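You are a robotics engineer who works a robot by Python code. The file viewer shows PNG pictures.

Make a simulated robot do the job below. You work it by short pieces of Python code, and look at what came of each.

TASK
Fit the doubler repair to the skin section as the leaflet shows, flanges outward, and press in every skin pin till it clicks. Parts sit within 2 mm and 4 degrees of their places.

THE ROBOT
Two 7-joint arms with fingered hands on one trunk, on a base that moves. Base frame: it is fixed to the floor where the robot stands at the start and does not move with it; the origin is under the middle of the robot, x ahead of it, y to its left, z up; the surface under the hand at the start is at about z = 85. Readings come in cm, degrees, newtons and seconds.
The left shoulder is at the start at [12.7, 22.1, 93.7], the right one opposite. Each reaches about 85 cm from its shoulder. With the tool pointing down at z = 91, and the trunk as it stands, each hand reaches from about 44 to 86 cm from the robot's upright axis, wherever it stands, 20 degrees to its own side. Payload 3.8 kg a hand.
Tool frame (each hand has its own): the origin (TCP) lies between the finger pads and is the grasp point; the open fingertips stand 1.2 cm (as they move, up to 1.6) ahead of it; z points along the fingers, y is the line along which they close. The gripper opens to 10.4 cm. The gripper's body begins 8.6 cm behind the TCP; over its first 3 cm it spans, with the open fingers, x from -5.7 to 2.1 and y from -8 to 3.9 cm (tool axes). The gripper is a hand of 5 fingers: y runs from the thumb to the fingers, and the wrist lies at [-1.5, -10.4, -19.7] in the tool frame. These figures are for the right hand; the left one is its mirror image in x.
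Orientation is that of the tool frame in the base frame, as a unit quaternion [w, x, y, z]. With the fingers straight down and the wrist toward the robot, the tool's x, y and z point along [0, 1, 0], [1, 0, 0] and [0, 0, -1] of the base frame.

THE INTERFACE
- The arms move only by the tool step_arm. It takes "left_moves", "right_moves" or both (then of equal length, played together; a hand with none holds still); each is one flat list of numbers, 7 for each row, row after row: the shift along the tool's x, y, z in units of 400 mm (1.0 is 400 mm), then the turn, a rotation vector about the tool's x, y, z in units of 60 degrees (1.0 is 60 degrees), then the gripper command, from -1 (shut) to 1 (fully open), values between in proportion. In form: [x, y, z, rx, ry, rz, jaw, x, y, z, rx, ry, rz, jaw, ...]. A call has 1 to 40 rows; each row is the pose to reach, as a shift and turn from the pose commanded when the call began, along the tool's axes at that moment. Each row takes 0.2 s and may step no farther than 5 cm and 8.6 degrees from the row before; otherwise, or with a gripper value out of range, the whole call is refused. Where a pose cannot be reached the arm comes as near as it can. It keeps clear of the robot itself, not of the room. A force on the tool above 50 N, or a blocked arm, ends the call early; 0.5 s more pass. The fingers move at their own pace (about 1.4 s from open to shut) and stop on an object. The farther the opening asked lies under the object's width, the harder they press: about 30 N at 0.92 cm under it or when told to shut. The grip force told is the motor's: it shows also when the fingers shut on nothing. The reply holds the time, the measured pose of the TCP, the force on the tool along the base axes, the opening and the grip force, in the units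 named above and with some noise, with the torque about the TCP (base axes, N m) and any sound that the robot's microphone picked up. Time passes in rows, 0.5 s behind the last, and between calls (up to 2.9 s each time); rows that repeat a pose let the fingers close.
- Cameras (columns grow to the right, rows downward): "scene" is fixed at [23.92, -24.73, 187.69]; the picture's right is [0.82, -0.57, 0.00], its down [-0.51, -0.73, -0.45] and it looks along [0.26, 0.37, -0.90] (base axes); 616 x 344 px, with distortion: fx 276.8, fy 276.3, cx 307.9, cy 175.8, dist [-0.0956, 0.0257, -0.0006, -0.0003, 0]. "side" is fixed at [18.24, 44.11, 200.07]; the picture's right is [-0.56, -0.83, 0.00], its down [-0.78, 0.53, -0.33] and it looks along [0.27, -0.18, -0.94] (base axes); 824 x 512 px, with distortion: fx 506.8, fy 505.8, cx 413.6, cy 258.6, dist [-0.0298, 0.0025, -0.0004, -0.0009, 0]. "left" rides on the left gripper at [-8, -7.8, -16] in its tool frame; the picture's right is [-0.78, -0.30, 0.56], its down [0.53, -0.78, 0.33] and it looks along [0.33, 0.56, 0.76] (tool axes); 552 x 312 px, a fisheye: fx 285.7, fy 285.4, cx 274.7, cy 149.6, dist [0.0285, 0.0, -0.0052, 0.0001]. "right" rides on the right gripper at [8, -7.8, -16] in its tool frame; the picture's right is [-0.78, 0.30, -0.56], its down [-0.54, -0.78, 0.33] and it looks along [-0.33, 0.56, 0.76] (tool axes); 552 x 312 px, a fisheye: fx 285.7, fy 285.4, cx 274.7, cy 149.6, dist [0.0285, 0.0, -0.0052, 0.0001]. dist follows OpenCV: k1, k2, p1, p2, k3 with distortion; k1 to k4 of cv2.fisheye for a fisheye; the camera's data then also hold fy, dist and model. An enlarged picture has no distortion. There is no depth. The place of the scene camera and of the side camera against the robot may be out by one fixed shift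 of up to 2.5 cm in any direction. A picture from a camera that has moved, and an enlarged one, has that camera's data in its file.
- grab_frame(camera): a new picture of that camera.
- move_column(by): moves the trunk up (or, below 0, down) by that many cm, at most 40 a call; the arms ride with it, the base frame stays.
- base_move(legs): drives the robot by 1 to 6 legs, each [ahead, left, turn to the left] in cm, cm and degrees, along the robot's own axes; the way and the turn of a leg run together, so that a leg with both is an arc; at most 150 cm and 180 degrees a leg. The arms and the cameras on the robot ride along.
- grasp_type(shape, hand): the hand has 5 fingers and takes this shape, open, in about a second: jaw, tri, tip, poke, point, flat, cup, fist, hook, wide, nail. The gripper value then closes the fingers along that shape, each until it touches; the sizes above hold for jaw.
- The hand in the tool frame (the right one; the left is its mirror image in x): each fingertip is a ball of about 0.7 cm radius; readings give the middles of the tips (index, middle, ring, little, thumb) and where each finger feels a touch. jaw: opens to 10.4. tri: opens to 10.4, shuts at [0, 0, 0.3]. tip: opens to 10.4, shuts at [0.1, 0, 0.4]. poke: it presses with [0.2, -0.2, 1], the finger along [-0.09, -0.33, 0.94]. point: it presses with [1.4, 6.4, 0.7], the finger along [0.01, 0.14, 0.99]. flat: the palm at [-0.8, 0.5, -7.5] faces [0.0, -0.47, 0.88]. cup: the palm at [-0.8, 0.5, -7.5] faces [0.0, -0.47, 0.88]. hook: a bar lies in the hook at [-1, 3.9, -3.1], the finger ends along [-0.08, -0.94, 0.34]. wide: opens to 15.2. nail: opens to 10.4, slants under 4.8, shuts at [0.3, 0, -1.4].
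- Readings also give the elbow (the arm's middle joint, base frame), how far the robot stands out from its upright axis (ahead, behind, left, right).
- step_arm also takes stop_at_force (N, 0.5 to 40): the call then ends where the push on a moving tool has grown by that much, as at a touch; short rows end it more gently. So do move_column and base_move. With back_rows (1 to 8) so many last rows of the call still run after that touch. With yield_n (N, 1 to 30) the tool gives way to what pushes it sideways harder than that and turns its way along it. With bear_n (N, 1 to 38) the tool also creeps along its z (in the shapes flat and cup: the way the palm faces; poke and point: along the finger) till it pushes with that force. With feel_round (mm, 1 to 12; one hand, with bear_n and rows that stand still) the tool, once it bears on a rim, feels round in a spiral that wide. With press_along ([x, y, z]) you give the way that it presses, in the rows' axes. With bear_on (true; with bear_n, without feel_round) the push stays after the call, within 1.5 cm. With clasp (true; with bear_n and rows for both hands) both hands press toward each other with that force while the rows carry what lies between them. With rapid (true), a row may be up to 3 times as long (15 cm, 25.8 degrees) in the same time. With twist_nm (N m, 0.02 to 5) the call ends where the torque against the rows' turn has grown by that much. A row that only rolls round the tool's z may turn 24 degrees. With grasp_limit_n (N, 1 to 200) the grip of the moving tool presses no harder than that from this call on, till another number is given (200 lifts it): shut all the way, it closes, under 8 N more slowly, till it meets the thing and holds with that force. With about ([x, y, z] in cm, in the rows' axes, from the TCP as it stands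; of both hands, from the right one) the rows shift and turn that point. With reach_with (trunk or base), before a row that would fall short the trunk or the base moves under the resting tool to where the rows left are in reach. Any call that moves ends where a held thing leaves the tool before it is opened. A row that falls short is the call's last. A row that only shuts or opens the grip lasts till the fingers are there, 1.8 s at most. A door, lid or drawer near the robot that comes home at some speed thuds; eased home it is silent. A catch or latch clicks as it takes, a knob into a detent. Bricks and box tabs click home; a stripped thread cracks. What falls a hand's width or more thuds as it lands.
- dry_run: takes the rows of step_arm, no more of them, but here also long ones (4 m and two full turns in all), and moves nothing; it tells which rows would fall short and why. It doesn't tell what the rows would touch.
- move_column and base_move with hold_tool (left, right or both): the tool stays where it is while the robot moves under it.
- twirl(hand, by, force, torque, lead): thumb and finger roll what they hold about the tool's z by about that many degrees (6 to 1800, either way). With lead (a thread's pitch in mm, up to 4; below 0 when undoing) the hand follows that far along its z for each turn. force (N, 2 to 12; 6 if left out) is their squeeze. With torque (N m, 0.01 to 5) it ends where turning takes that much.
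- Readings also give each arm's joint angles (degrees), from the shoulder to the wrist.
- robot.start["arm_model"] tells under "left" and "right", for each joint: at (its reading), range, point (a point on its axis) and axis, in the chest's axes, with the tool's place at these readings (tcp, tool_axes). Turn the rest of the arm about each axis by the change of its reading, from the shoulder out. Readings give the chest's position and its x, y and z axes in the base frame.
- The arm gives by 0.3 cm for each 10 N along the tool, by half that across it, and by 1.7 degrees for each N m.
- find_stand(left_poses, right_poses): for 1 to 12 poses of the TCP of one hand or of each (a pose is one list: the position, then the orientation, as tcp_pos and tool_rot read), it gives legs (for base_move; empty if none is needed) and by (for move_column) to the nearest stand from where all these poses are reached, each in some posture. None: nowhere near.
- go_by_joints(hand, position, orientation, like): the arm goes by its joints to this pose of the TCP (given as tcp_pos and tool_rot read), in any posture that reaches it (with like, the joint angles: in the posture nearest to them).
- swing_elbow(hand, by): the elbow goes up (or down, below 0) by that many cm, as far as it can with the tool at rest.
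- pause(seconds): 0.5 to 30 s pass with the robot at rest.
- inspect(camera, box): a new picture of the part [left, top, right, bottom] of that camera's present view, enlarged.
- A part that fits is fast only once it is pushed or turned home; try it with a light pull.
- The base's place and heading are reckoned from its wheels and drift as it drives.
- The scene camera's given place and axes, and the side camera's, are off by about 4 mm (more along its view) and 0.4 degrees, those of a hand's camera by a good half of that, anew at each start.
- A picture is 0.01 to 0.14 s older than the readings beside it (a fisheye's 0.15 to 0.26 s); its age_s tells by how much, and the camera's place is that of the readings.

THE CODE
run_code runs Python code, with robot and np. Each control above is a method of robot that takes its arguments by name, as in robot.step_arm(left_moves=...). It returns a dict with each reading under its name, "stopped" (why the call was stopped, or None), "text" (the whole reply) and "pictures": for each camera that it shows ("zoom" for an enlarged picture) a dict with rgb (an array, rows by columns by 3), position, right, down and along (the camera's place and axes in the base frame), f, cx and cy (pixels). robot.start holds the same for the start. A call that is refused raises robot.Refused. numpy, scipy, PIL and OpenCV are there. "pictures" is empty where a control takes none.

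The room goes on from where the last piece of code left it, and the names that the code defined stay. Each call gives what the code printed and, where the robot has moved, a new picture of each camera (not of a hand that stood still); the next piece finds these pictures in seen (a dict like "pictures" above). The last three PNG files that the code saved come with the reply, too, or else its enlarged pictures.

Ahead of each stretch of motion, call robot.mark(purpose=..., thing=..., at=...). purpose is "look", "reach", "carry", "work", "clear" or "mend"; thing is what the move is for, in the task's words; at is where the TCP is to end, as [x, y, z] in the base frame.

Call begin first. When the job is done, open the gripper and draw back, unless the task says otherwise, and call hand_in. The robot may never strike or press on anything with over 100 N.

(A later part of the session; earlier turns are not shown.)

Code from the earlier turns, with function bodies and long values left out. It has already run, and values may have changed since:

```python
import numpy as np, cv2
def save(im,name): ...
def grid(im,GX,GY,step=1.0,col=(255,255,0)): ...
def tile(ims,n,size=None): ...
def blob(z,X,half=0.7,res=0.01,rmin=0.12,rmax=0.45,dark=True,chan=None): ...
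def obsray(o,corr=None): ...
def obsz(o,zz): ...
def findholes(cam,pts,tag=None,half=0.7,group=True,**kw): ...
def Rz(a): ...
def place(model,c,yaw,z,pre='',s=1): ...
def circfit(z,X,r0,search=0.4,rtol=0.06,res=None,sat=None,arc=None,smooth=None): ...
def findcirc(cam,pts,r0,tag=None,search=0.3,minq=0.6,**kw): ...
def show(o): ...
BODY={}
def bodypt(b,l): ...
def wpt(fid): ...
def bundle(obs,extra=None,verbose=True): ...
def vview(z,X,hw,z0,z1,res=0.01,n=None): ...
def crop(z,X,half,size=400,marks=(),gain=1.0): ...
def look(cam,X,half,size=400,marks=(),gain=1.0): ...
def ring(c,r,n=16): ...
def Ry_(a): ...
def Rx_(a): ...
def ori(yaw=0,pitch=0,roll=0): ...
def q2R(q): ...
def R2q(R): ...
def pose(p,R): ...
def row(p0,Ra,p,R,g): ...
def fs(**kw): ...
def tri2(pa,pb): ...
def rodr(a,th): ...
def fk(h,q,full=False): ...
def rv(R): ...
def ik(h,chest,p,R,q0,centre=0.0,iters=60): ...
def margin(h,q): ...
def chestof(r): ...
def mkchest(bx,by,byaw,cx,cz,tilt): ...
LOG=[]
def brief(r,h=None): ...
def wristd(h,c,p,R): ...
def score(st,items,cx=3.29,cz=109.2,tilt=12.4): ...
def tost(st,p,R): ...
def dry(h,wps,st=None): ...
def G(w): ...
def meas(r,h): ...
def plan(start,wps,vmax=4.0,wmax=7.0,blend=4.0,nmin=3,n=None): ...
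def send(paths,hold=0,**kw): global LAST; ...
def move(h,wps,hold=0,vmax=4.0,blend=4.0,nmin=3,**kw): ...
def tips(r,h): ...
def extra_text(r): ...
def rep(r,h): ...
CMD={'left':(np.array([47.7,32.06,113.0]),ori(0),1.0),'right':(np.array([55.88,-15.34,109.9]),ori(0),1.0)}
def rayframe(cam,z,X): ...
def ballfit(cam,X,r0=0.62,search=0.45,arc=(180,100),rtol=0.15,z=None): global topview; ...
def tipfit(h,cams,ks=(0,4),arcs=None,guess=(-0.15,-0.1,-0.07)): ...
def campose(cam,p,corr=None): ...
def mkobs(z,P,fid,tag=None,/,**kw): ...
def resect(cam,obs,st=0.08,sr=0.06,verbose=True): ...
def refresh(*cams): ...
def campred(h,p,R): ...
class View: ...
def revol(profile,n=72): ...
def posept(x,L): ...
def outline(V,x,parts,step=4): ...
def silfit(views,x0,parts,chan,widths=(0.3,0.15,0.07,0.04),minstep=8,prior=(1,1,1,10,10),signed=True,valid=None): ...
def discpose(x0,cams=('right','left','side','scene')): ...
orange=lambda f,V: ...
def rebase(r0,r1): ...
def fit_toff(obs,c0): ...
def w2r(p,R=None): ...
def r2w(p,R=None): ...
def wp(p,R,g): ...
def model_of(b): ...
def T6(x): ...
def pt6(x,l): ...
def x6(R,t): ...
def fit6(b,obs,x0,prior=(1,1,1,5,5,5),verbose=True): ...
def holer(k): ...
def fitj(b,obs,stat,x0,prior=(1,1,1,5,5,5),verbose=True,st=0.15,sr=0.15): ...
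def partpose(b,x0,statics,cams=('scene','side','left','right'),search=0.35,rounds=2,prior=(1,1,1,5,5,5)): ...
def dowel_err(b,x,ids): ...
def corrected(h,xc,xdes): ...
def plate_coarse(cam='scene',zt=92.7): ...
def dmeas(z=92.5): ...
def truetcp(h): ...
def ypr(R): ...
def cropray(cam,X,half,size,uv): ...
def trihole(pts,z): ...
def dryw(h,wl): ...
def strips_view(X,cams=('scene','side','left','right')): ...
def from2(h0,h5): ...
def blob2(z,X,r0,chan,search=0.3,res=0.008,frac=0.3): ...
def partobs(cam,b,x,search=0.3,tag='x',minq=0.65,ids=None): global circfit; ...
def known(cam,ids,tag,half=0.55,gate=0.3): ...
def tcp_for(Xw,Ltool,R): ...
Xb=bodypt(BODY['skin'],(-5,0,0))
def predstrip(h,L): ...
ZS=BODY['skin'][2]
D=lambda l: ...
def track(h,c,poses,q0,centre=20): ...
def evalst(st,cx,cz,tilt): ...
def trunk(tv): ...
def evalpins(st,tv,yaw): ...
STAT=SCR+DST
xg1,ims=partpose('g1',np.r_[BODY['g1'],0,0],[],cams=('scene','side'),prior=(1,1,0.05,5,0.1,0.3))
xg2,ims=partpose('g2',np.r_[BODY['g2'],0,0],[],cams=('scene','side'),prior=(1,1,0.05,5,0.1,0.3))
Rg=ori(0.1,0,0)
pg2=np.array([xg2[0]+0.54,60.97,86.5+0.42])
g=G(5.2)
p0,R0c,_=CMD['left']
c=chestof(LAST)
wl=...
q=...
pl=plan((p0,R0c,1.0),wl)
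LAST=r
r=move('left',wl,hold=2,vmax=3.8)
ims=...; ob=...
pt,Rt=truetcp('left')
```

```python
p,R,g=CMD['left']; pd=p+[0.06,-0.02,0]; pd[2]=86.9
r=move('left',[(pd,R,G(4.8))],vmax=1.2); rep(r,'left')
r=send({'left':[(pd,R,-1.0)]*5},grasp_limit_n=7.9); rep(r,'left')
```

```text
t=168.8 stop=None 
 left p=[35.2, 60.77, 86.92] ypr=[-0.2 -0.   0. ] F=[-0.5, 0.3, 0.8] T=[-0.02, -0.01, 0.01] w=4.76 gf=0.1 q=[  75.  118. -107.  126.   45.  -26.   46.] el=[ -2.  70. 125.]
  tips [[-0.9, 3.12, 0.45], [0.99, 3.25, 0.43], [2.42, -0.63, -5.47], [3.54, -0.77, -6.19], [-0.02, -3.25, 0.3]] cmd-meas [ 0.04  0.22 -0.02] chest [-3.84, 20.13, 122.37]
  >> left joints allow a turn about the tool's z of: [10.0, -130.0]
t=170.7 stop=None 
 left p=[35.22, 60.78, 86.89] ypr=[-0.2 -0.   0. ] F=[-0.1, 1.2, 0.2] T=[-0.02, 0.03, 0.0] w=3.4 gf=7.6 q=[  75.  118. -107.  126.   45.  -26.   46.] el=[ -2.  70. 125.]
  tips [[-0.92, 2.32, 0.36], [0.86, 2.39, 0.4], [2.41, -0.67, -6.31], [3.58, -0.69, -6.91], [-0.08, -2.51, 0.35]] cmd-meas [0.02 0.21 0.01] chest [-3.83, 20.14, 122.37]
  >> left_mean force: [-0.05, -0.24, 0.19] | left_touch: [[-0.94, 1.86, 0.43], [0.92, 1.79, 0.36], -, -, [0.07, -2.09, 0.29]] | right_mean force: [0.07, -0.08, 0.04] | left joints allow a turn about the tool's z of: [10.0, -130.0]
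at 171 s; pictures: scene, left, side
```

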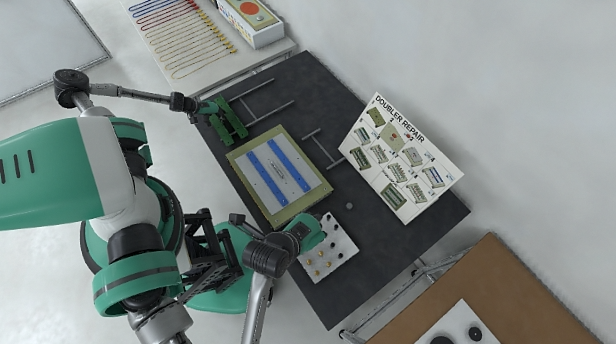

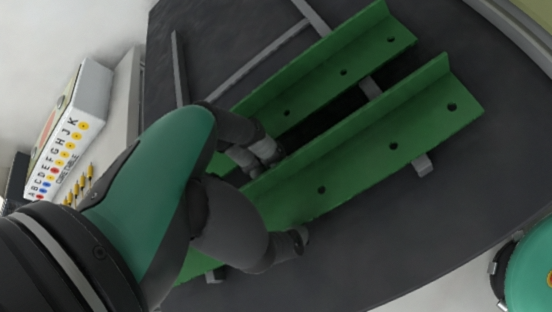

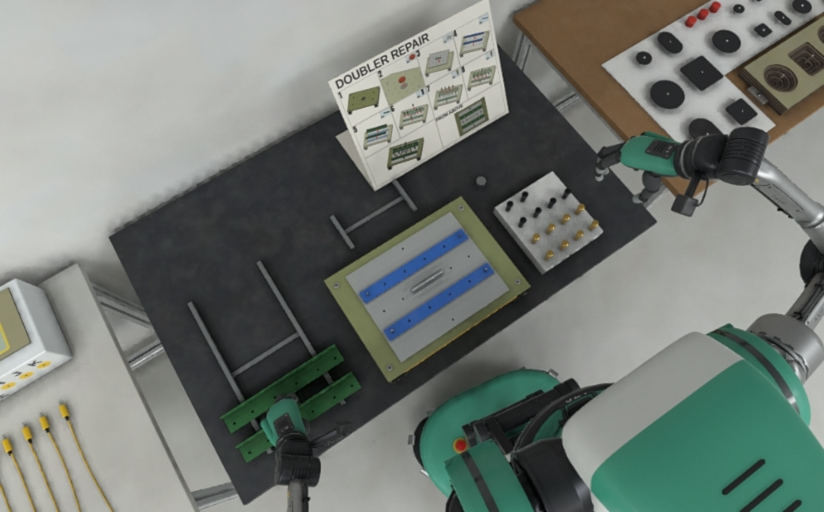

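```python
Xa=bodypt(BODY['skin'],(5,0,0))
robot.mark(purpose='carry',thing='first green angle',at=[float(v) for v in w2r(Xa+[0.55,0,1.9])])
p,R,g=CMD['left']
r=move('left',[(p+[0,0,4.5],R,g)],hold=1,vmax=1.2); rep(r,'left')
refresh()
o1,_=partobs('left','g1',xg1,search=0.5); print(len(o1))
xg=xg2.copy(); xg[2]+=4.5
strips_view(xg[:3],cams=('scene','side','left'))
x,ims=partpose('g2',xg,[],cams=('scene','side','left'),prior=(1,1,1,5,1,5),search=0.5)
```

```text
t=172.2 stop=None 
 left p=[35.11, 60.84, 91.43] ypr=[-0.2 -0.   0. ] F=[0.3, 0.2, -1.8] T=[0.01, 0.0, 0.01] w=3.31 gf=7.8 q=[ 71. 123. -96. 130.  58. -29.  37.] el=[ -4.  69. 127.]
  tips [[-0.92, 2.32, 0.36], [0.86, 2.39, 0.4], [2.52, -0.51, -6.52], [3.72, -0.6, -6.96], [-0.08, -2.51, 0.35]] cmd-meas [ 0.13  0.15 -0.03] chest [-3.79, 20.07, 122.16]
  >> left_touch: [[-0.89, 1.78, 0.37], [0.9, 1.85, 0.37], -, -, [-0.02, -2.09, 0.3]] | left joints allow a turn about the tool's z of: [10.0, -130.0]
3
pose g2 [34.538 60.963 91.185 -0.42   0.     0.637] sd [0.006 0.008 0.016 0.038 1.    0.086]
    scene g2_2:0.014 g2_3:0.020 g2_4:0.001 g2_5:0.009 
    side g2_0:0.015 g2_3:0.011 g2_4:0.007 g2_5:0.011 
    left g2_3:0.004 g2_4:0.007 g2_5:0.007 ('| view', array([-0.01,  0.42,  0.05]), array([ 0.06, -0.01,  0.17]))
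at 172 s; pictures: scene, left, side, a.png
```

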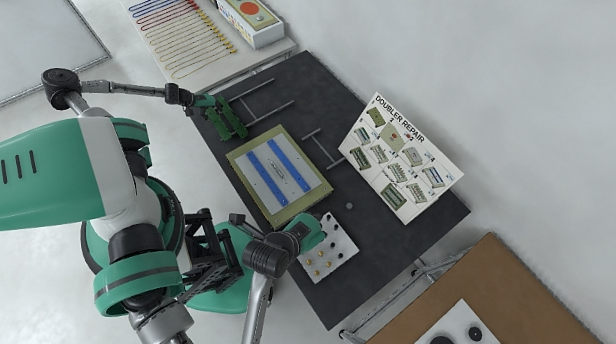

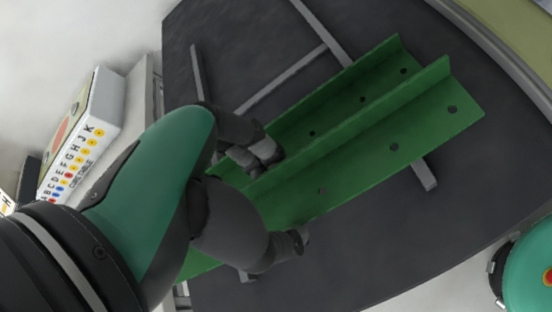

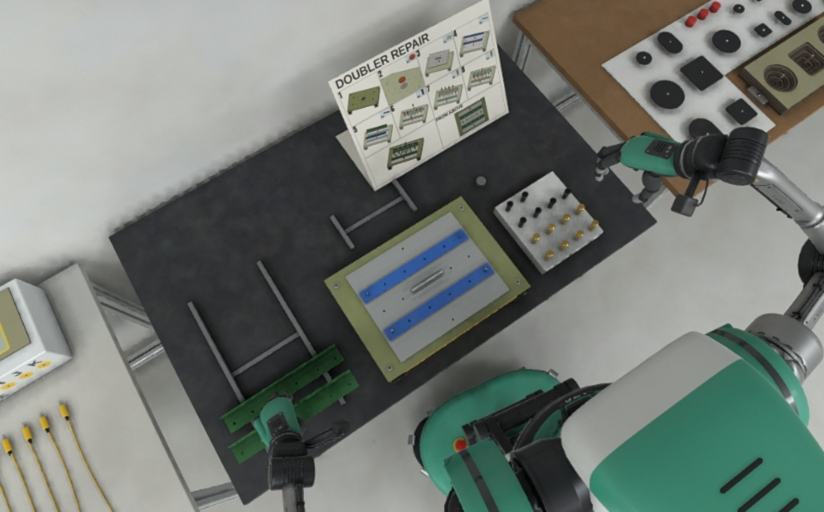

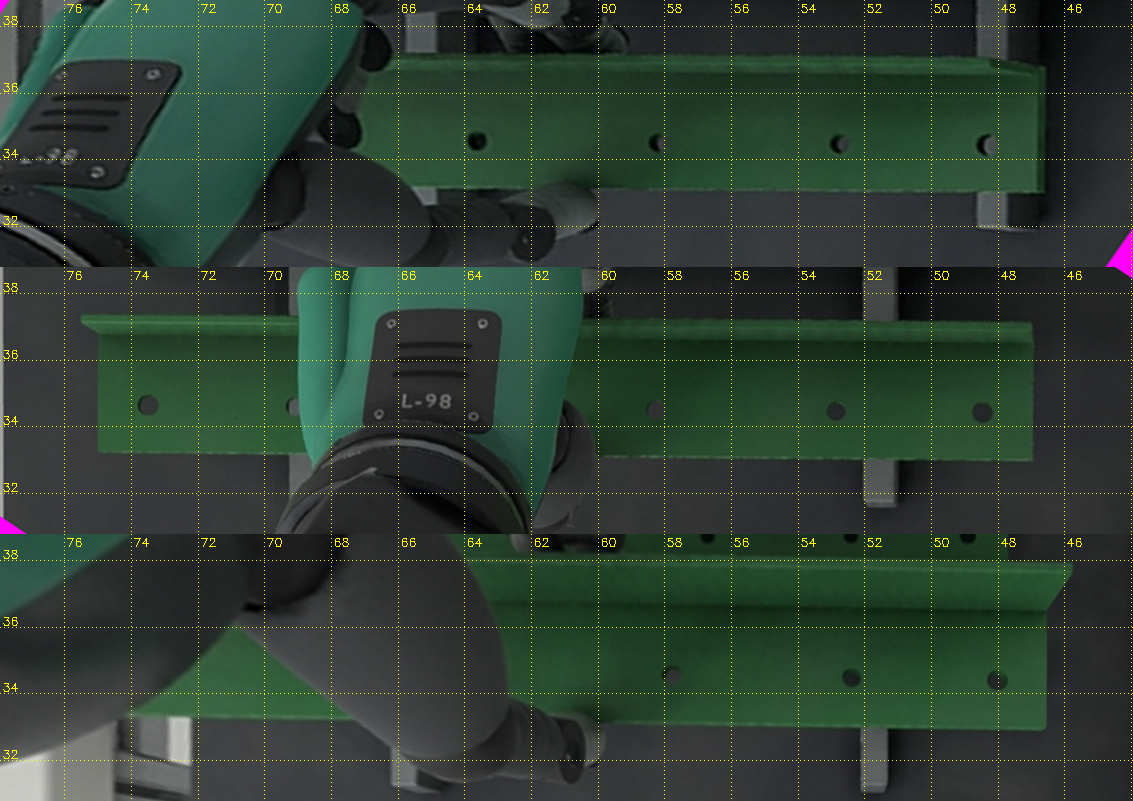

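```python
pt,Rt=truetcp('left'); Lg=(Rt.T@(x[:3]-pt),Rt.T@T6(x)[0]); print(Lg[0])
xdes=np.r_[Xa[:2],ZS+3.2,0.09,0,0]
w_h=corrected('left',x,xdes); print(w_h[0],ypr(w_h[1]))
p,R,g=CMD['left']
wl=[(p+[3.5,-1.5,2.8],R,g),wp([47,48,96],w_h[1],g),(w_h[0]+[0,5,2.4],w_h[1],g),w_h]
pl=plan(CMD['left'],wl,vmax=3.2); print(len(pl),dryw('left',pl+[(w_h[0]-[0,0,2],w_h[1],g)])[0])
r=send({'left':pl},hold=2); rep(r,'left')
refresh()
x,ims=partpose('g2',xdes,STAT,prior=(1,1,1,5,0.5,5),search=0.5)
dowel_err('g2',x,{'g2_0':'A0','g2_5':'A5'})
save(tile(ims,6,150),'a.png')
```

```text
[-0.197 -0.728  0.396]
[49.391 22.462 93.371] [ 0.355 -0.005 -0.637]
17 every row is in reach
t=176.1 stop=None 
 left p=[49.45, 22.24, 93.64] ypr=[ 0.3  0.1 -0.2] F=[-0.3, -0.3, -1.4] T=[-0.03, -0.01, 0.0] w=3.29 gf=7.9 q=[ 78.  44. -86. 112.  40. -80.  82.] el=[ 29.  55. 116.]
  tips [[-0.92, 2.32, 0.36], [0.86, 2.39, 0.4], [2.43, -0.41, -6.61], [3.72, -0.6, -6.96], [-0.03, -2.46, 0.34]] cmd-meas [-0.06  0.22 -0.27] chest [-3.83, 20.06, 122.05]
  >> left_mean force: [-0.03, -0.64, -1.31] | left_touch: [[-0.91, 1.78, 0.37], [0.94, 1.81, 0.4], -, -, [-0.1, -2.05, 0.27]] | right_mean force: [-0.06, 0.15, 0.29] | left joints allow a turn about the tool's z of: [220.0, -110.0]
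pose g2 [49.036 22.468 93.083  0.622 -0.     0.297] sd [0.01  0.006 0.026 0.065 0.5   0.187]
    scene g2_3:0.060 g2_4:0.044 g2_5:0.033 
    side g2_0:0.002 g2_1:0.006 g2_4:0.037 g2_5:0.051 
    left g2_3:0.015 g2_4:0.024 g2_5:0.014 scFR:0.007 d_M2:0.002 d_M3:0.018 d_M4:0.021 ('| view', array([-0.  ,  0.36, -0.06]), array([-0.05, -0.07, -0.04]))
    right g2_3:0.010 g2_4:0.017 g2_5:0.035 scFR:0.004 scNR:0.014 d_N0:0.011 d_M3:0.017 d_M4:0.012 ('| view', array([-0.01,  0.37, -0.15]), array([ 0.  , -0.11,  0.06]))
   g2_0 hole-dowel [ 0.06 -0.02  3.19]
   g2_5 hole-dowel [ 0.3  -0.02  3.06]
at 176 s; pictures: scene, left, side, a.png
```

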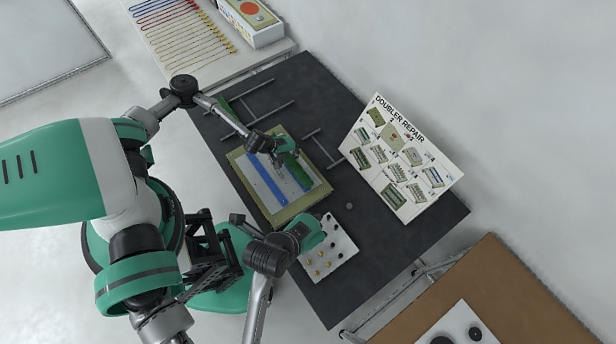

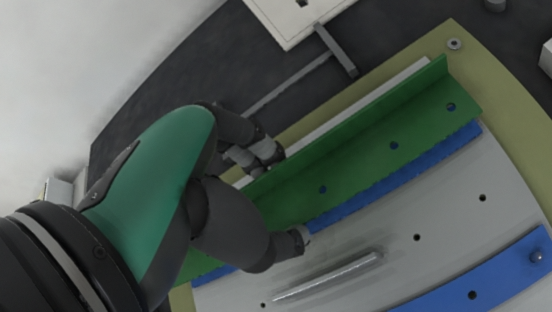

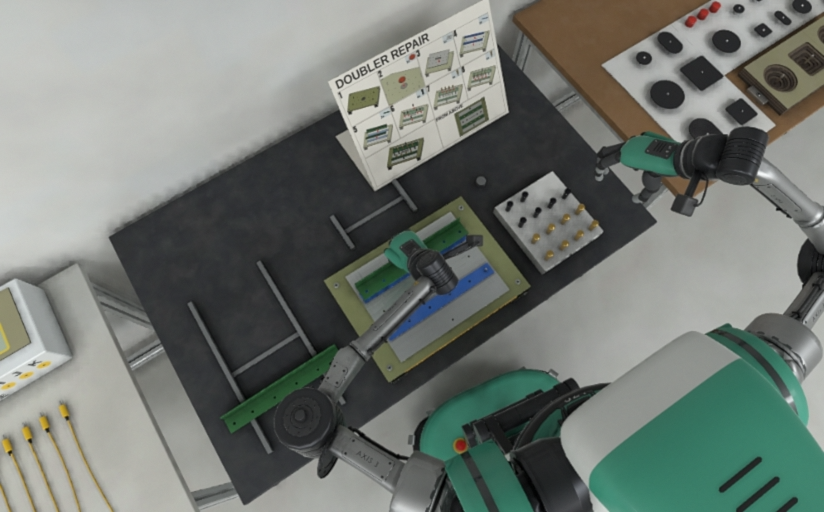

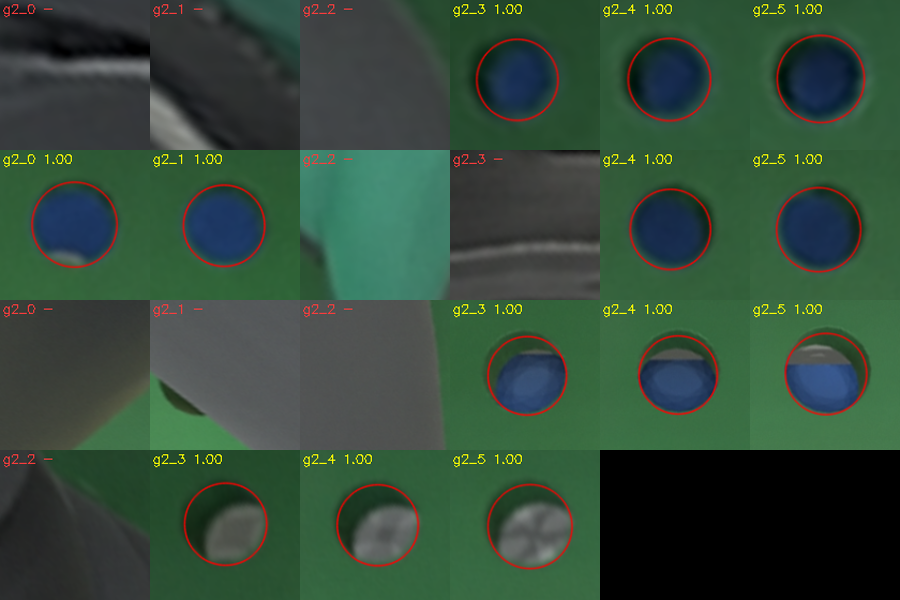

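```python
xdes=np.r_[Xa[:2],ZS+2.6,0.09,0,0]
w=corrected('left',x,xdes); print(w[0]-CMD['left'][0],ypr(w[1]))
r=move('left',[w],hold=2,vmax=1.0,nmin=3); rep(r,'left')
refresh()
x,ims=partpose('g2',xdes,STAT,prior=(1,1,1,5,0.5,5),search=0.3)
dowel_err('g2',x,{'g2_0':'A0','g2_5':'A5'})
save(tile([look(c,D('A5')+[0,0,2.2],1.8,400) for c in('left','right','side')]+[look(c,D('A0')+[0,0,2.2],1.8,400) for c in('scene','right','side')],3),'a.png')
```

```text
[-0.179  0.012 -0.527] [-0.177 -0.005 -0.934]
t=177.2 stop=None 
 left p=[49.29, 22.33, 92.87] ypr=[-0.2 -0.2 -0.6] F=[0.1, 0.5, -1.8] T=[-0.02, 0.0, -0.01] w=3.29 gf=7.9 q=[ 77.  45. -86. 112.  39. -79.  82.] el=[ 29.  55. 115.]
  tips [[-0.92, 2.32, 0.36], [0.86, 2.39, 0.4], [2.43, -0.41, -6.61], [3.72, -0.6, -6.96], [-0.03, -2.46, 0.34]] cmd-meas [-0.08  0.14 -0.03] chest [-3.84, 20.04, 122.05]
  >> left_mean force: [-0.08, 0.24, -0.88] | left_touch: [[-0.91, 1.76, 0.39], [0.94, 1.79, 0.39], -, -, [-0.04, -2.06, 0.29]] | right_mean force: [0.54, -0.19, -0.06] | left joints allow a turn about the tool's z of: [220.0, -110.0]
pose g2 [48.865 22.564 92.488  0.23  -0.     0.525] sd [0.008 0.005 0.023 0.052 0.5   0.146]
    scene g2_3:0.022 g2_4:0.011 g2_5:0.015 
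    side g2_0:0.003 g2_1:0.007 g2_4:0.011 g2_5:0.013 
    left g2_3:0.008 g2_4:0.005 g2_5:0.005 d_M2:0.002 d_M3:0.015 d_M4:0.013 ('| view', array([-0.09,  0.37, -0.05]), array([0.12, 0.02, 0.1 ]))
    right g2_3:0.006 g2_4:0.010 g2_5:0.010 scFR:0.022 scNR:0.013 d_M3:0.009 d_M4:0.008 ('| view', array([ 0.02,  0.33, -0.13]), array([ 0.1 , -0.06,  0.03]))
   g2_0 hole-dowel [-0.02  0.08  2.65]
   g2_5 hole-dowel [0.04 0.08 2.42]
at 177 s; pictures: scene, left, side, a.png
```

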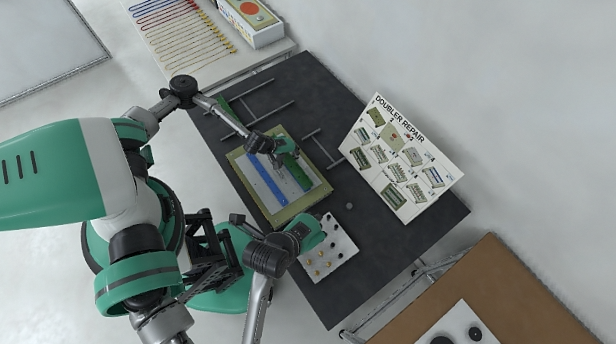

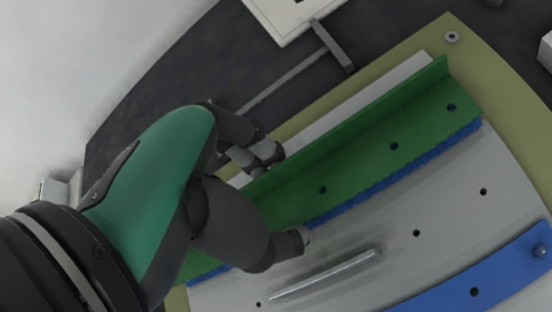

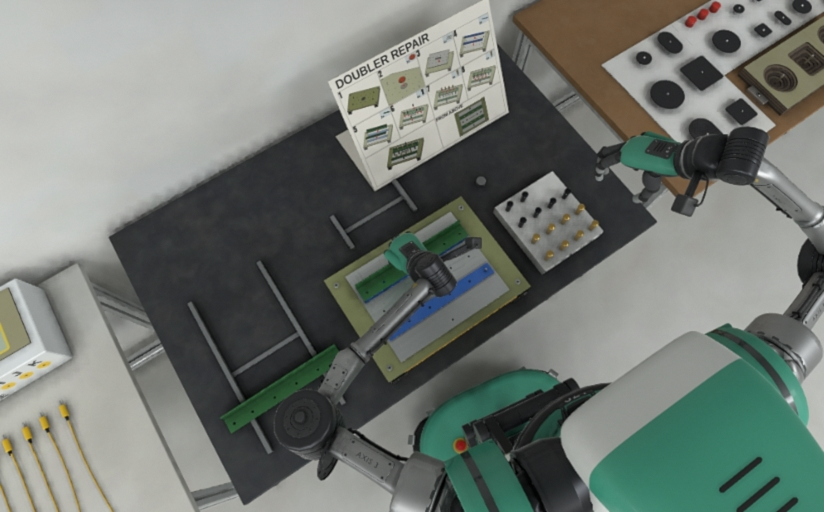

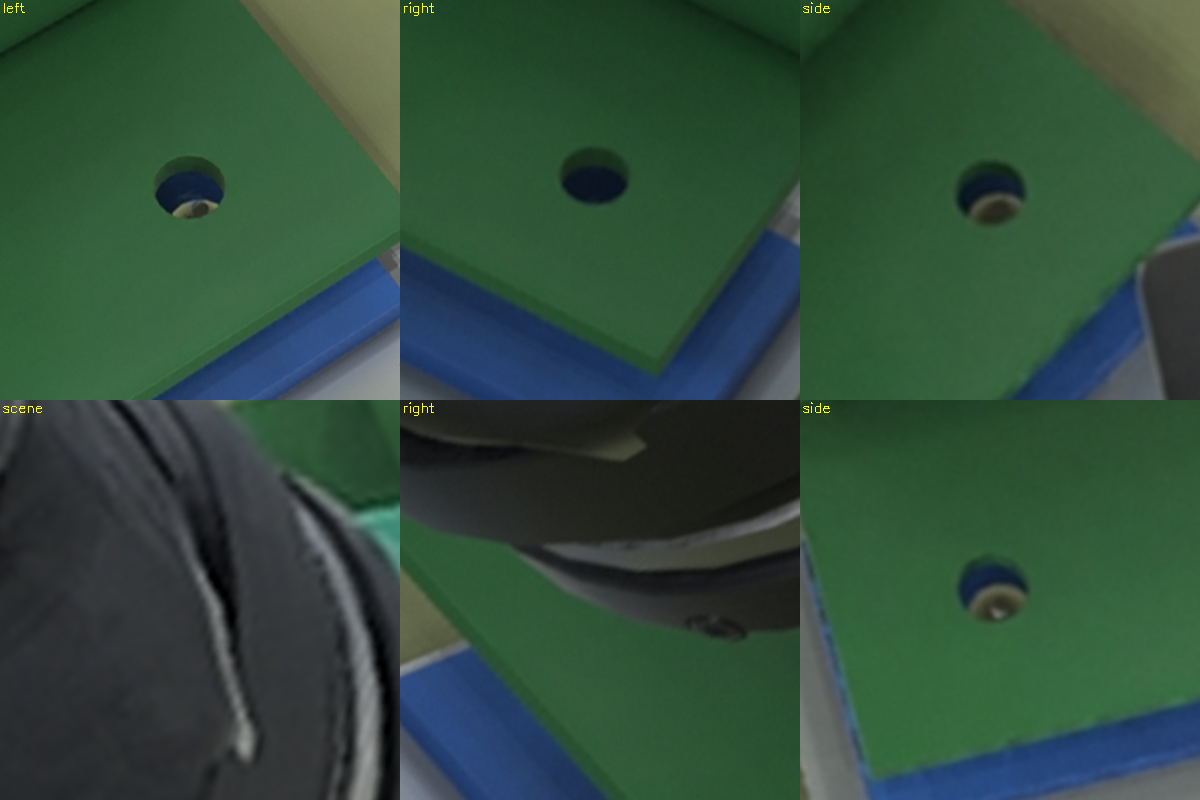

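```python
p,R,g=CMD['left']; d=np.array([0,-0.08,0])
r=send({'left':[(p+d+[0,0,-dz],R,g) for dz in(0.08,0.3,0.55,0.8,0.92)]},hold=1,stop_at_force=5); rep(r,'left')
refresh()
ims=[look(c,D('A5')+[0,0,1.6],1.8,400) for c in('left','right','side')]+[look(c,D('A0')+[0,0,1.6],1.8,400) for c in('side',)]
save(tile(ims,4),'a.png')
xg=np.r_[Xa[:2],ZS+1.65,0.09,0,0]
x,ims=partpose('g2',xg,STAT,prior=(1,1,1,5,0.5,5),search=0.3)
dowel_err('g2',x,{'g2_0':'A0','g2_5':'A5'})
```

```text
t=178.7 stop=None 
 left p=[49.26, 22.26, 91.98] ypr=[-0.2 -0.2 -0.6] F=[1.4, 0.1, -0.5] T=[0.0, -0.01, 0.0] w=3.32 gf=8.1 q=[ 76.  45. -87. 111.  38. -78.  83.] el=[ 29.  55. 115.]
  tips [[-0.92, 2.32, 0.36], [0.86, 2.39, 0.4], [2.43, -0.41, -6.61], [3.72, -0.6, -6.96], [-0.03, -2.46, 0.34]] cmd-meas [-0.05  0.13 -0.06] chest [-3.82, 20.04, 122.05]
  >> left_touch: [[-0.92, 1.9, 0.42], [0.9, 1.91, 0.42], -, -, [-0.18, -1.95, 0.26]] | left joints allow a turn about the tool's z of: [220.0, -110.0]
pose g2 [48.845 22.491 91.685  0.022 -0.     0.13 ] sd [0.007 0.005 0.02  0.043 0.5   0.111]
    scene g2_3:0.022 g2_4:0.007 g2_5:0.014 
    side g2_0:0.011 g2_1:0.013 g2_4:0.025 g2_5:0.007 
    left g2_3:0.011 g2_4:0.005 g2_5:0.015 d_M2:0.002 d_M4:0.023 ('| view', array([-0.08,  0.38,  0.01]), array([0.1 , 0.02, 0.13]))
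    right g2_1:0.010 g2_3:0.009 g2_4:0.008 g2_5:0.026 scFR:0.009 scNR:0.013 d_M3:0.009 d_M4:0.007 ('| view', array([ 0.02,  0.37, -0.1 ]), array([ 0.03, -0.06,  0.04]))
   g2_0 hole-dowel [0.   0.01 1.76]
   g2_5 hole-dowel [-0.03  0.01  1.7 ]
at 179 s; pictures: scene, left, side, a.png
```

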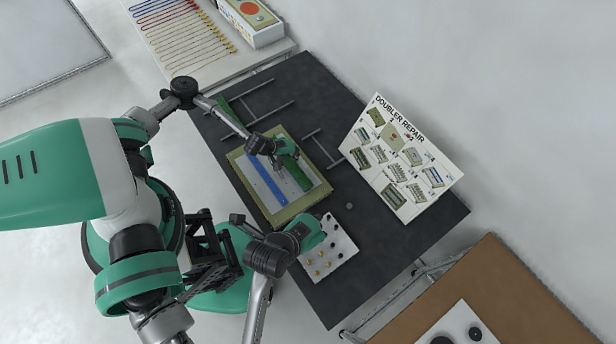

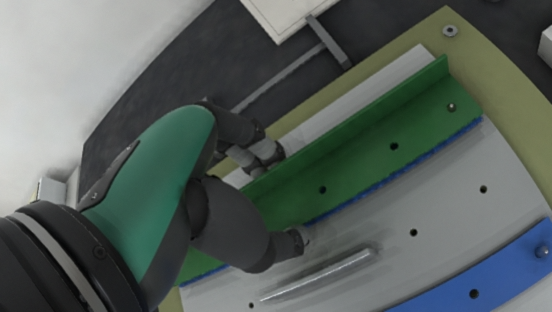

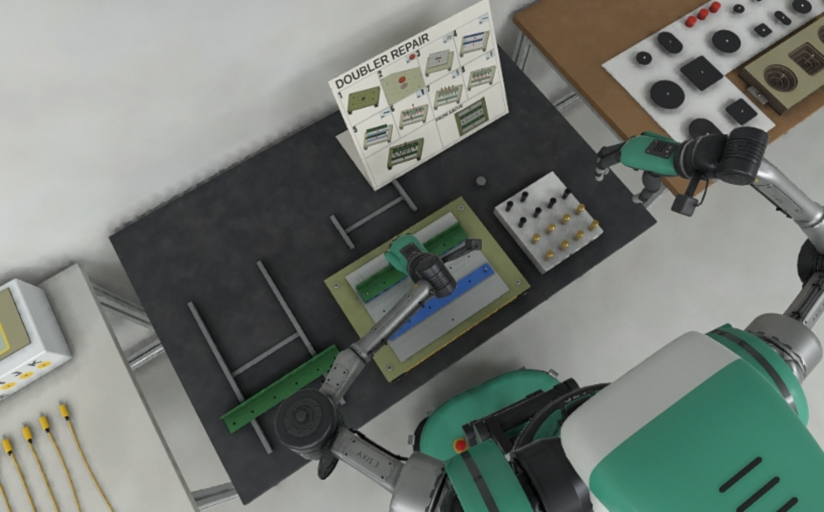

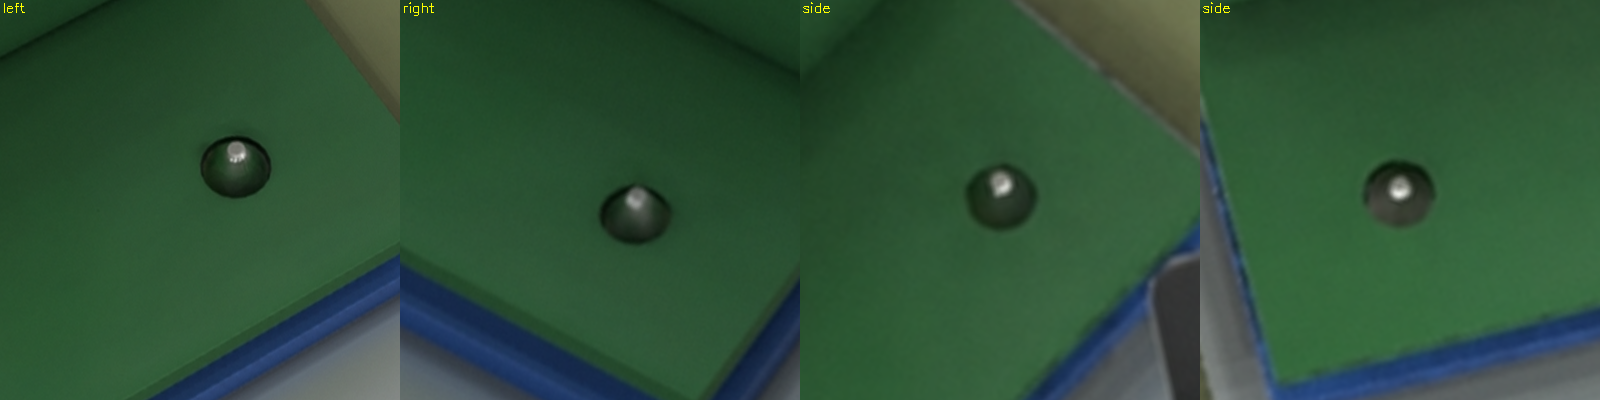

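```python
p,R,g=CMD['left']
r=send({'left':[(p+[0,0,-dz],R,g) for dz in(0.15,0.3,0.45,0.6,0.72)]},stop_at_force=2.5); rep(r,'left')
p=np.r_[p[:2],CMD['left'][0][2]]; g=G(4.8)
robot.mark(purpose='clear',thing='first green angle',at=[float(v) for v in p+[0,0,4]])
r=send({'left':[(p+[0,0,0.05],R,g)]*2+[(p+[0,0,dz],R,g) for dz in(0.4,1.2,2.3,3.4,4.0)]},hold=1); rep(r,'left')
refresh()
xg=np.r_[Xa[:2],ZS+1.03,0.09,0,0]
x,ims=partpose('g2',xg,STAT,prior=(1,1,1,5,0.5,5),search=0.3)
dowel_err('g2',x,{'g2_0':'A0','g2_5':'A5'})
ims=[look(c,D('A5')+[0.5,-0.5,1.2],3,400) for c in('left','right','scene')]+[look(c,D('A0')+[0.5,0,1.2],3,400) for c in('side',)]
save(tile(ims,4),'a.png')
```

```text
t=180.2 stop=stopped in row 5 (left hand): the force on the tool changed by as much as was asked; the commanded pose now lies on the row's line, as far along as the tool got 
 left p=[49.3, 22.22, 91.55] ypr=[-0.2 -0.2 -0.6] F=[0.9, -0.2, -1.8] T=[-0.03, -0.01, 0.01] w=3.29 gf=8.1 q=[ 76.  44. -87. 111.  38. -78.  83.] el=[ 29.  55. 115.]
  tips [[-0.88, 2.43, 0.32], [0.86, 2.39, 0.4], [2.43, -0.41, -6.61], [3.72, -0.6, -6.96], [-0.03, -2.44, 0.3]] cmd-meas [0. 0. 0.] chest [-3.82, 20.04, 122.04]
  >> left_touch: [[-0.82, 1.91, 0.4], [0.97, 1.88, 0.54], -, -, [-0.09, -1.88, 0.3]] | left joints allow a turn about the tool's z of: [220.0, -110.0] | stopped in row 5 (left hand): the force on the tool changed by as much as was asked; the commanded pose now lies on the row's line, as far along as the tool got
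t=181.9 stop=None 
 left p=[49.07, 22.38, 95.41] ypr=[-0.2 -0.2 -0.6] F=[-0.4, 0.2, 0.7] T=[-0.01, 0.01, -0.01] w=4.76 gf=0.1 q=[ 79.  45. -84. 113.  42. -82.  81.] el=[ 29.  56. 116.]
  tips [[-0.85, 3.08, 0.35], [0.83, 3.23, 0.36], [2.51, -0.78, -5.6], [3.57, -0.83, -6.23], [0.04, -3.16, 0.33]] cmd-meas [0.14 0.01 0.14] chest [-3.86, 20.04, 122.05]
  >> left joints allow a turn about the tool's z of: [220.0, -110.0]
pose g2 [48.854 22.499 90.927  0.039  0.     0.035] sd [0.007 0.006 0.017 0.053 0.5   0.11 ]
    scene g2_2:0.026 g2_3:0.044 g2_4:0.009 
    side g2_1:0.011 g2_4:0.010 
    left g2_2:0.003 g2_3:0.009 g2_4:0.009 d_F0:0.007 d_M2:0.005 d_M3:0.010 ('| view', array([-0.07,  0.49, -0.53]), array([0.08, 0.05, 0.06]))
    right g2_1:0.004 g2_3:0.005 g2_4:0.002 scFR:0.007 scNR:0.015 d_N0:0.014 d_M3:0.006 d_M4:0.003 ('| view', array([-0.04,  0.3 , -0.17]), array([ 0.12, -0.15,  0.04]))
   g2_0 hole-dowel [0.01 0.01 0.98]
   g2_5 hole-dowel [-0.01  0.01  0.96]
at 182 s; pictures: scene, left, side, a.png
```

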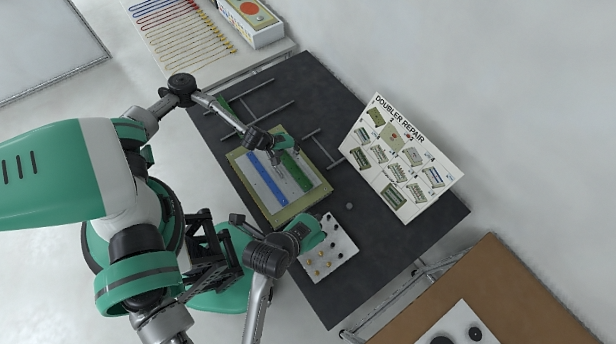

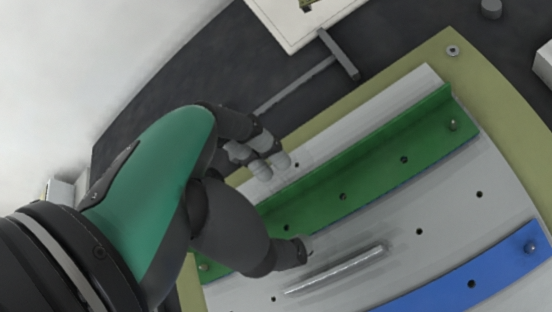

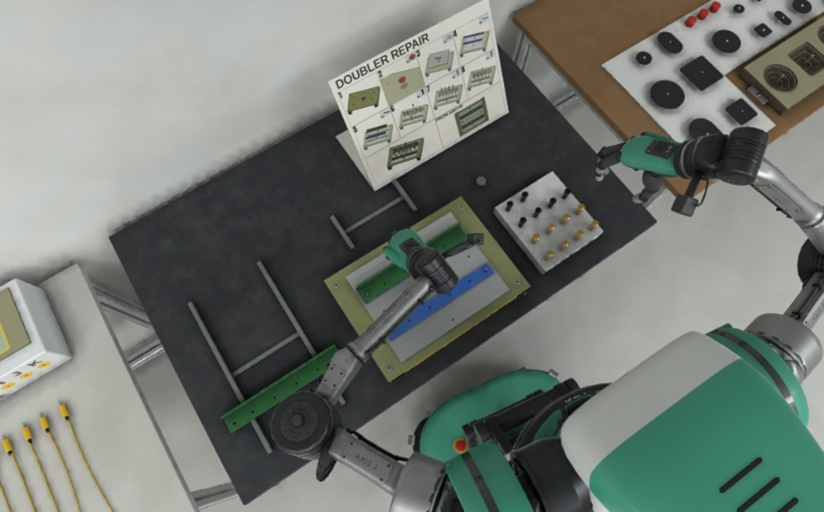

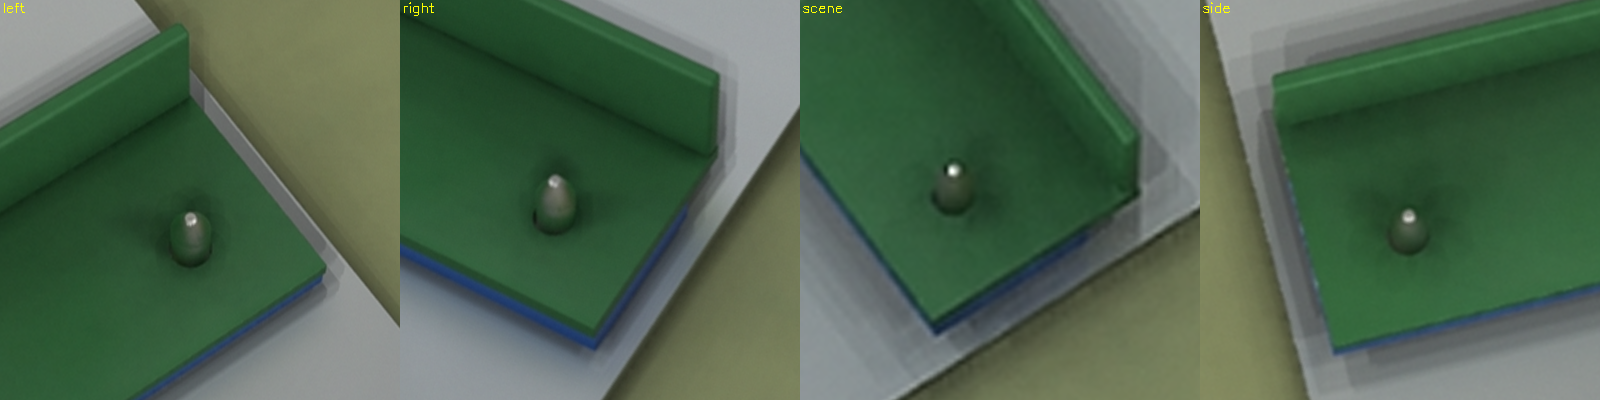

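```python
BODY['g2']=np.r_[Xa[:2],ZS+0.99,0.09]
Rg=ori(0.1,0,0); pg1=np.array([xg1[0]+0.56,60.97,86.9]); g=G(5.0)
p0,R0c,_=CMD['left']
wl_go=[(p0+[0,3,1.2],R0c,g),wp([47,45,96],Rg,g),wp([43,59.5,93.5],Rg,g),wp(pg1+[0,0,3.2],Rg,g)]
pBt=np.array([Xb[0]-0.7,Xb[1],ZS+3.6])
turn=[wp(pg1+[0,0,4],Rg,g),wp([47,54,96],ori(-15),g),wp([49,44,97.5],ori(-55),g),wp([47,33,98],ori(-105),g),wp([42,25,97.5],ori(-150),g),wp(pBt+[0.3,0.1,2.5],ori(-177),g),wp(pBt,ori(-180),g)]
c=chestof(LAST); q=np.array(LAST['left_joint angles'])
for p_,R_,_g in wl_go+[wp(pg1,Rg,g)]+turn+[wp(pBt-[0,0,2],ori(-180),g)]:
    q,err,pts=ik('left',c,p_,R_,q,centre=20); print(q.round(),round(err,2),margin('left',q).min().round(1),pts[3].round(),pts[5].round())
print(dryw('left',wl_go+[wp(pg1,Rg,g)]+turn+[wp(pBt-[0,0,2],ori(-180),g)]))
```

```text
[ 78.  51. -82. 116.  44. -81.  78.] 0.0 27.6 [ 27.  58. 117.] [ 39.  27. 116.]
[ 60.  88. -67. 126.  51. -60.  60.] 0.0 17.5 [ 13.  69. 121.] [ 36.  47. 116.]
[ 47. 111. -68. 121.  64. -30.  43.] 0.0 22.9 [  4.  70. 128.] [ 32.  61. 113.]
[ 39. 111. -68. 119.  57. -23.  49.] 0.0 25.5 [  6.  70. 129.] [ 32.  63. 110.]
[ 34. 107. -68. 116.  47. -21.  59.] 0.0 28.2 [  7.  70. 128.] [ 32.  63. 107.]
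[ 34. 113. -64. 119.  59. -22.  50.] 0.0 24.9 [  6.  69. 130.] [ 32.  63. 111.]
[ 33. 104. -47. 116.  81. -33.  20.] 0.0 27.5 [  8.  70. 127.] [ 37.  58. 116.]
[ 34.  80. -32. 106.  98. -57. -29.] 0.0 38.1 [ 15.  68. 117.] [ 44.  53. 117.]
[ 63.  58. -56.  93. 108. -82. -66.] 0.0 32.8 [ 24.  61. 114.] [ 51.  43. 118.]
[ 81.  42. -80.  87. 117. -95. -94.] 0.0 20.5 [ 30.  54. 117.] [ 52.  29. 117.]
[  87.   33.  -90.   87.  119. -100. -111.] 0.0 15.2 [ 32.  50. 119.] [ 49.  22. 116.]
[  85.   32.  -92.   86.  116.  -99. -115.] 0.0 15.9 [ 32.  49. 118.] [ 48.  21. 113.]
[  83.   32.  -92.   85.  114.  -98. -116.] 0.0 16.8 [ 32.  49. 116.] [ 48.  21. 111.]
['left hand would fall short: row 12, 13 (row 12: joint 6, 7 at its end (1 is at the shoulder); short by 0.7 cm and 100.0 degrees; another posture of the arm reaches the last pose; with reach_with the robot looks for a place from which the rows are in reach)', 'left fingertips at the last pose, as now bent (base frame): [[34.7, 23.5, 91.1], [34.6, 21.8, 91.1], [38.5, 20.0, 97.1], [38.6, 18.9, 97.7], [41.0, 22.6, 91.2]]']
at 182 s; pictures: scene, side
```

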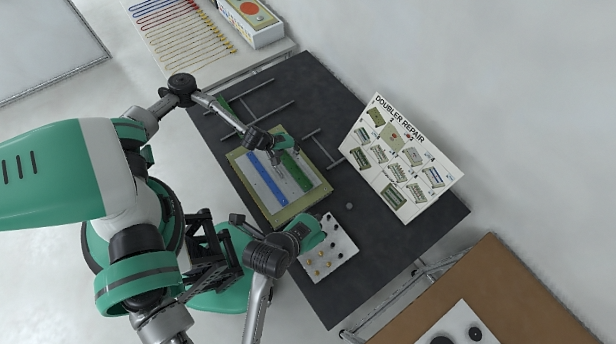

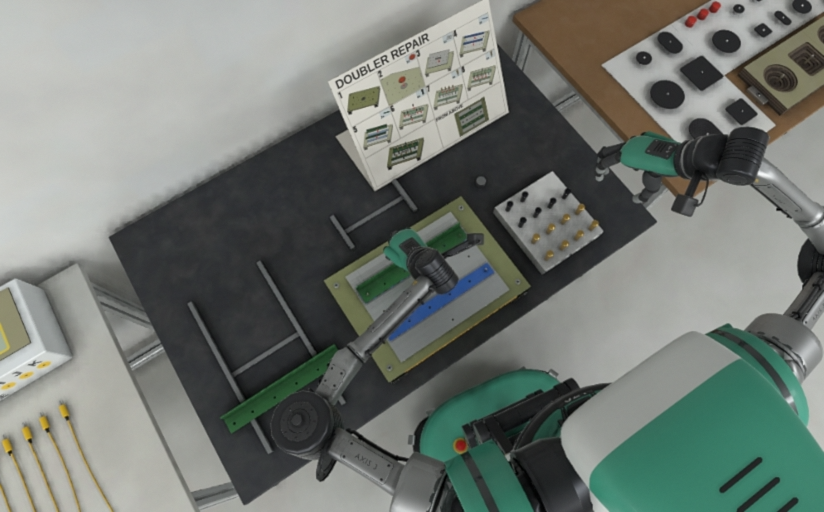

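```python
_row0=row
_prev=[None,None]
def row(p0,Ra,p,R,g):
    v=_row0(p0,Ra,p,R,g); w=np.array(v[3:6]); n=np.linalg.norm(w)
    if _prev[0] is Ra and n>2.5 and np.linalg.norm(_prev[1])>2 and w@_prev[1]<0:
        w=w/n*(n-6); v[3:6]=list(w)
    _prev[0]=Ra; _prev[1]=w
    return v
print(dryw('left',wl_go+[wp(pg1,Rg,g)]+turn+[wp(pBt-[0,0,2],ori(-180),g),wp(pBt-[0,0,2],ori(-184),g)])[0])
robot.mark(purpose='reach',thing='second green angle',at=[float(v) for v in w2r(pg1)])
r=move('left',wl_go,hold=2,vmax=3.8); rep(r,'left')
refresh()
ob,ims=partobs('left','g1',xg1,search=0.5)
resect('left',ob,st=0.2,sr=0.1)
pt,Rt=truetcp('left'); print('true',pt,ypr(Rt),'cmd',r2w(CMD['left'][0]),'diff',pt-r2w(CMD['left'][0]))
save(tile(ims,6,160),'a.png')
```

```text
every row is in reach
t=185.4 stop=None 
 left p=[41.93, 61.08, 90.24] ypr=[-0.  -0.1 -0.1] F=[0.4, -0.8, 0.3] T=[0.0, 0.0, 0.0] w=4.87 gf=0.0 q=[ 70. 109. -93. 119.  60. -32.  38.] el=[  3.  70. 124.]
  tips [[-0.89, 3.14, 0.4], [0.83, 3.23, 0.36], [2.51, -0.78, -5.6], [3.57, -0.83, -6.23], [-0.06, -3.28, 0.3]] cmd-meas [ 0.08 -0.1  -0.14] chest [-3.86, 20.06, 122.02]
  >> left_mean force: [-0.34, 0.11, -0.16] | right_mean force: [-0.05, 0.14, 0.36] | left joints allow a turn about the tool's z of: [0.0, -140.0]
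resect left 5 dt(world) [-0.106  0.371 -0.023] dr [-0.027  0.01   0.034] res med 0.004 max 0.005
true [41.925 61.381 90.234] [ 0.058 -0.022 -0.066] cmd [42.158 60.97  90.1  ] diff [-0.232  0.411  0.134]
at 185 s; pictures: scene, left, side, a.png
```

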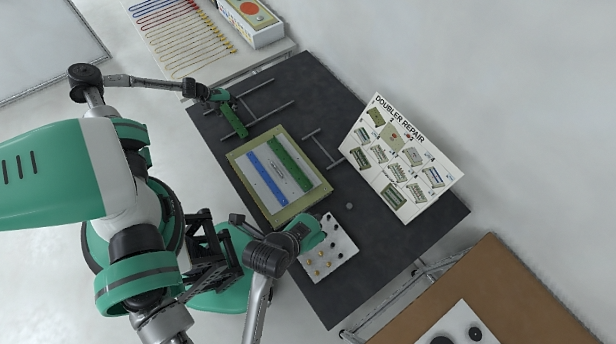

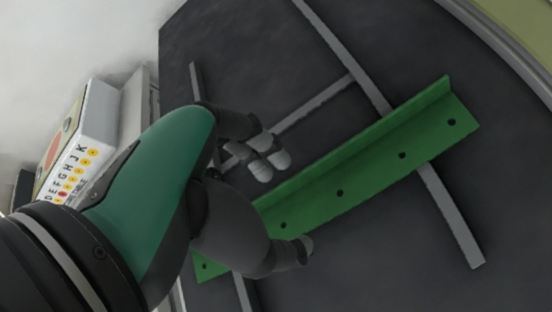

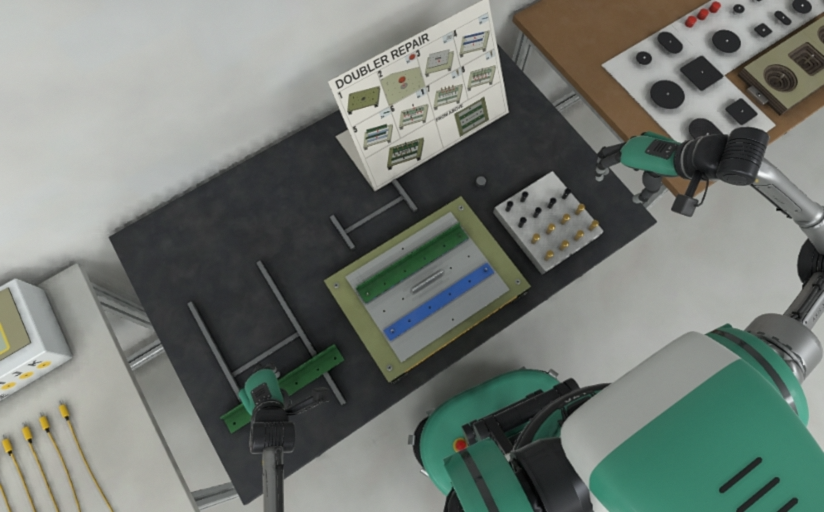

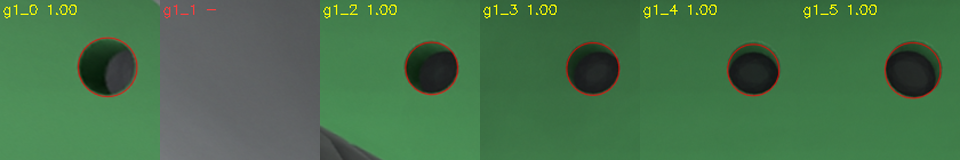

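```python
p,R,g=CMD['left']; pd=p+[0.33,-0.42,0]; pd[2]=86.82
r=move('left',[(np.r_[pd[:2],88.8],R,g),(pd,R,g)],vmax=1.2,blend=1.0); rep(r,'left')
r=send({'left':[(pd,R,-1.0)]*5},grasp_limit_n=7.9); rep(r,'left')
T=r.get('left_touch'); print(T)
ok=r['left_gripper_force']>6.5 and r['left_gripper_width']>3.1
if ok:
    robot.mark(purpose='carry',thing='second green angle',at=[float(v) for v in w2r(pBt-[0,0,2])])
    p,R,g=CMD['left']
    r=move('left',[(p+[0,0,3.0],R,g)],hold=2,vmax=1.2); rep(r,'left')
    refresh()
    xg=xg1.copy(); xg[2]+=3.0
    x,ims=partpose('g1',xg,[],cams=('scene','side','left'),prior=(1,1,1,5,1,5),search=0.5)
    pt,Rt=truetcp('left'); Lg=(Rt.T@(x[:3]-pt),Rt.T@T6(x)[0]); print(Lg[0]); save(tile(ims,6,150),'a.png')
```

```text
t=187.0 stop=None 
 left p=[42.16, 60.65, 86.85] ypr=[-0.  -0.1 -0.1] F=[0.5, -0.4, -0.7] T=[0.01, 0.02, -0.01] w=4.87 gf=0.0 q=[ 69. 106. -97. 116.  52. -28.  45.] el=[  5.  71. 123.]
  tips [[-0.89, 3.14, 0.4], [0.83, 3.23, 0.36], [2.51, -0.78, -5.6], [3.57, -0.83, -6.23], [-0.06, -3.28, 0.3]] cmd-meas [ 0.18 -0.09 -0.03] chest [-3.85, 20.05, 122.02]
  >> left joints allow a turn about the tool's z of: [0.0, -140.0]
t=189.3 stop=None 
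 left p=[42.16, 60.68, 86.88] ypr=[-0.2 -0.2  0.2] F=[0.7, 0.0, -0.2] T=[0.1, 0.01, -0.06] w=2.33 gf=7.4 q=[ 69. 106. -97. 116.  52. -28.  45.] el=[  5.  71. 123.]
  tips [[-0.9, 1.63, 0.37], [0.95, 1.29, 0.18], [2.47, -0.48, -6.43], [3.62, -0.61, -6.99], [-0.17, -2.12, 0.31]] cmd-meas [ 0.18 -0.12 -0.06] chest [-3.85, 20.05, 122.02]
  >> left_mean force: [0.31, 0.25, 0.13] | left_touch: [[-1.07, 2.04, -1.0], -, [2.89, 0.88, -3.42], -, [-0.11, -1.7, 0.08]] | right_mean force: [-0.12, -0.01, 0.0] | left joints allow a turn about the tool's z of: [0.0, -140.0]
[[-1.07, 2.04, -1.0], None, [2.89, 0.88, -3.42], None, [-0.11, -1.7, 0.08]]
at 189 s; pictures: scene, left, side
```

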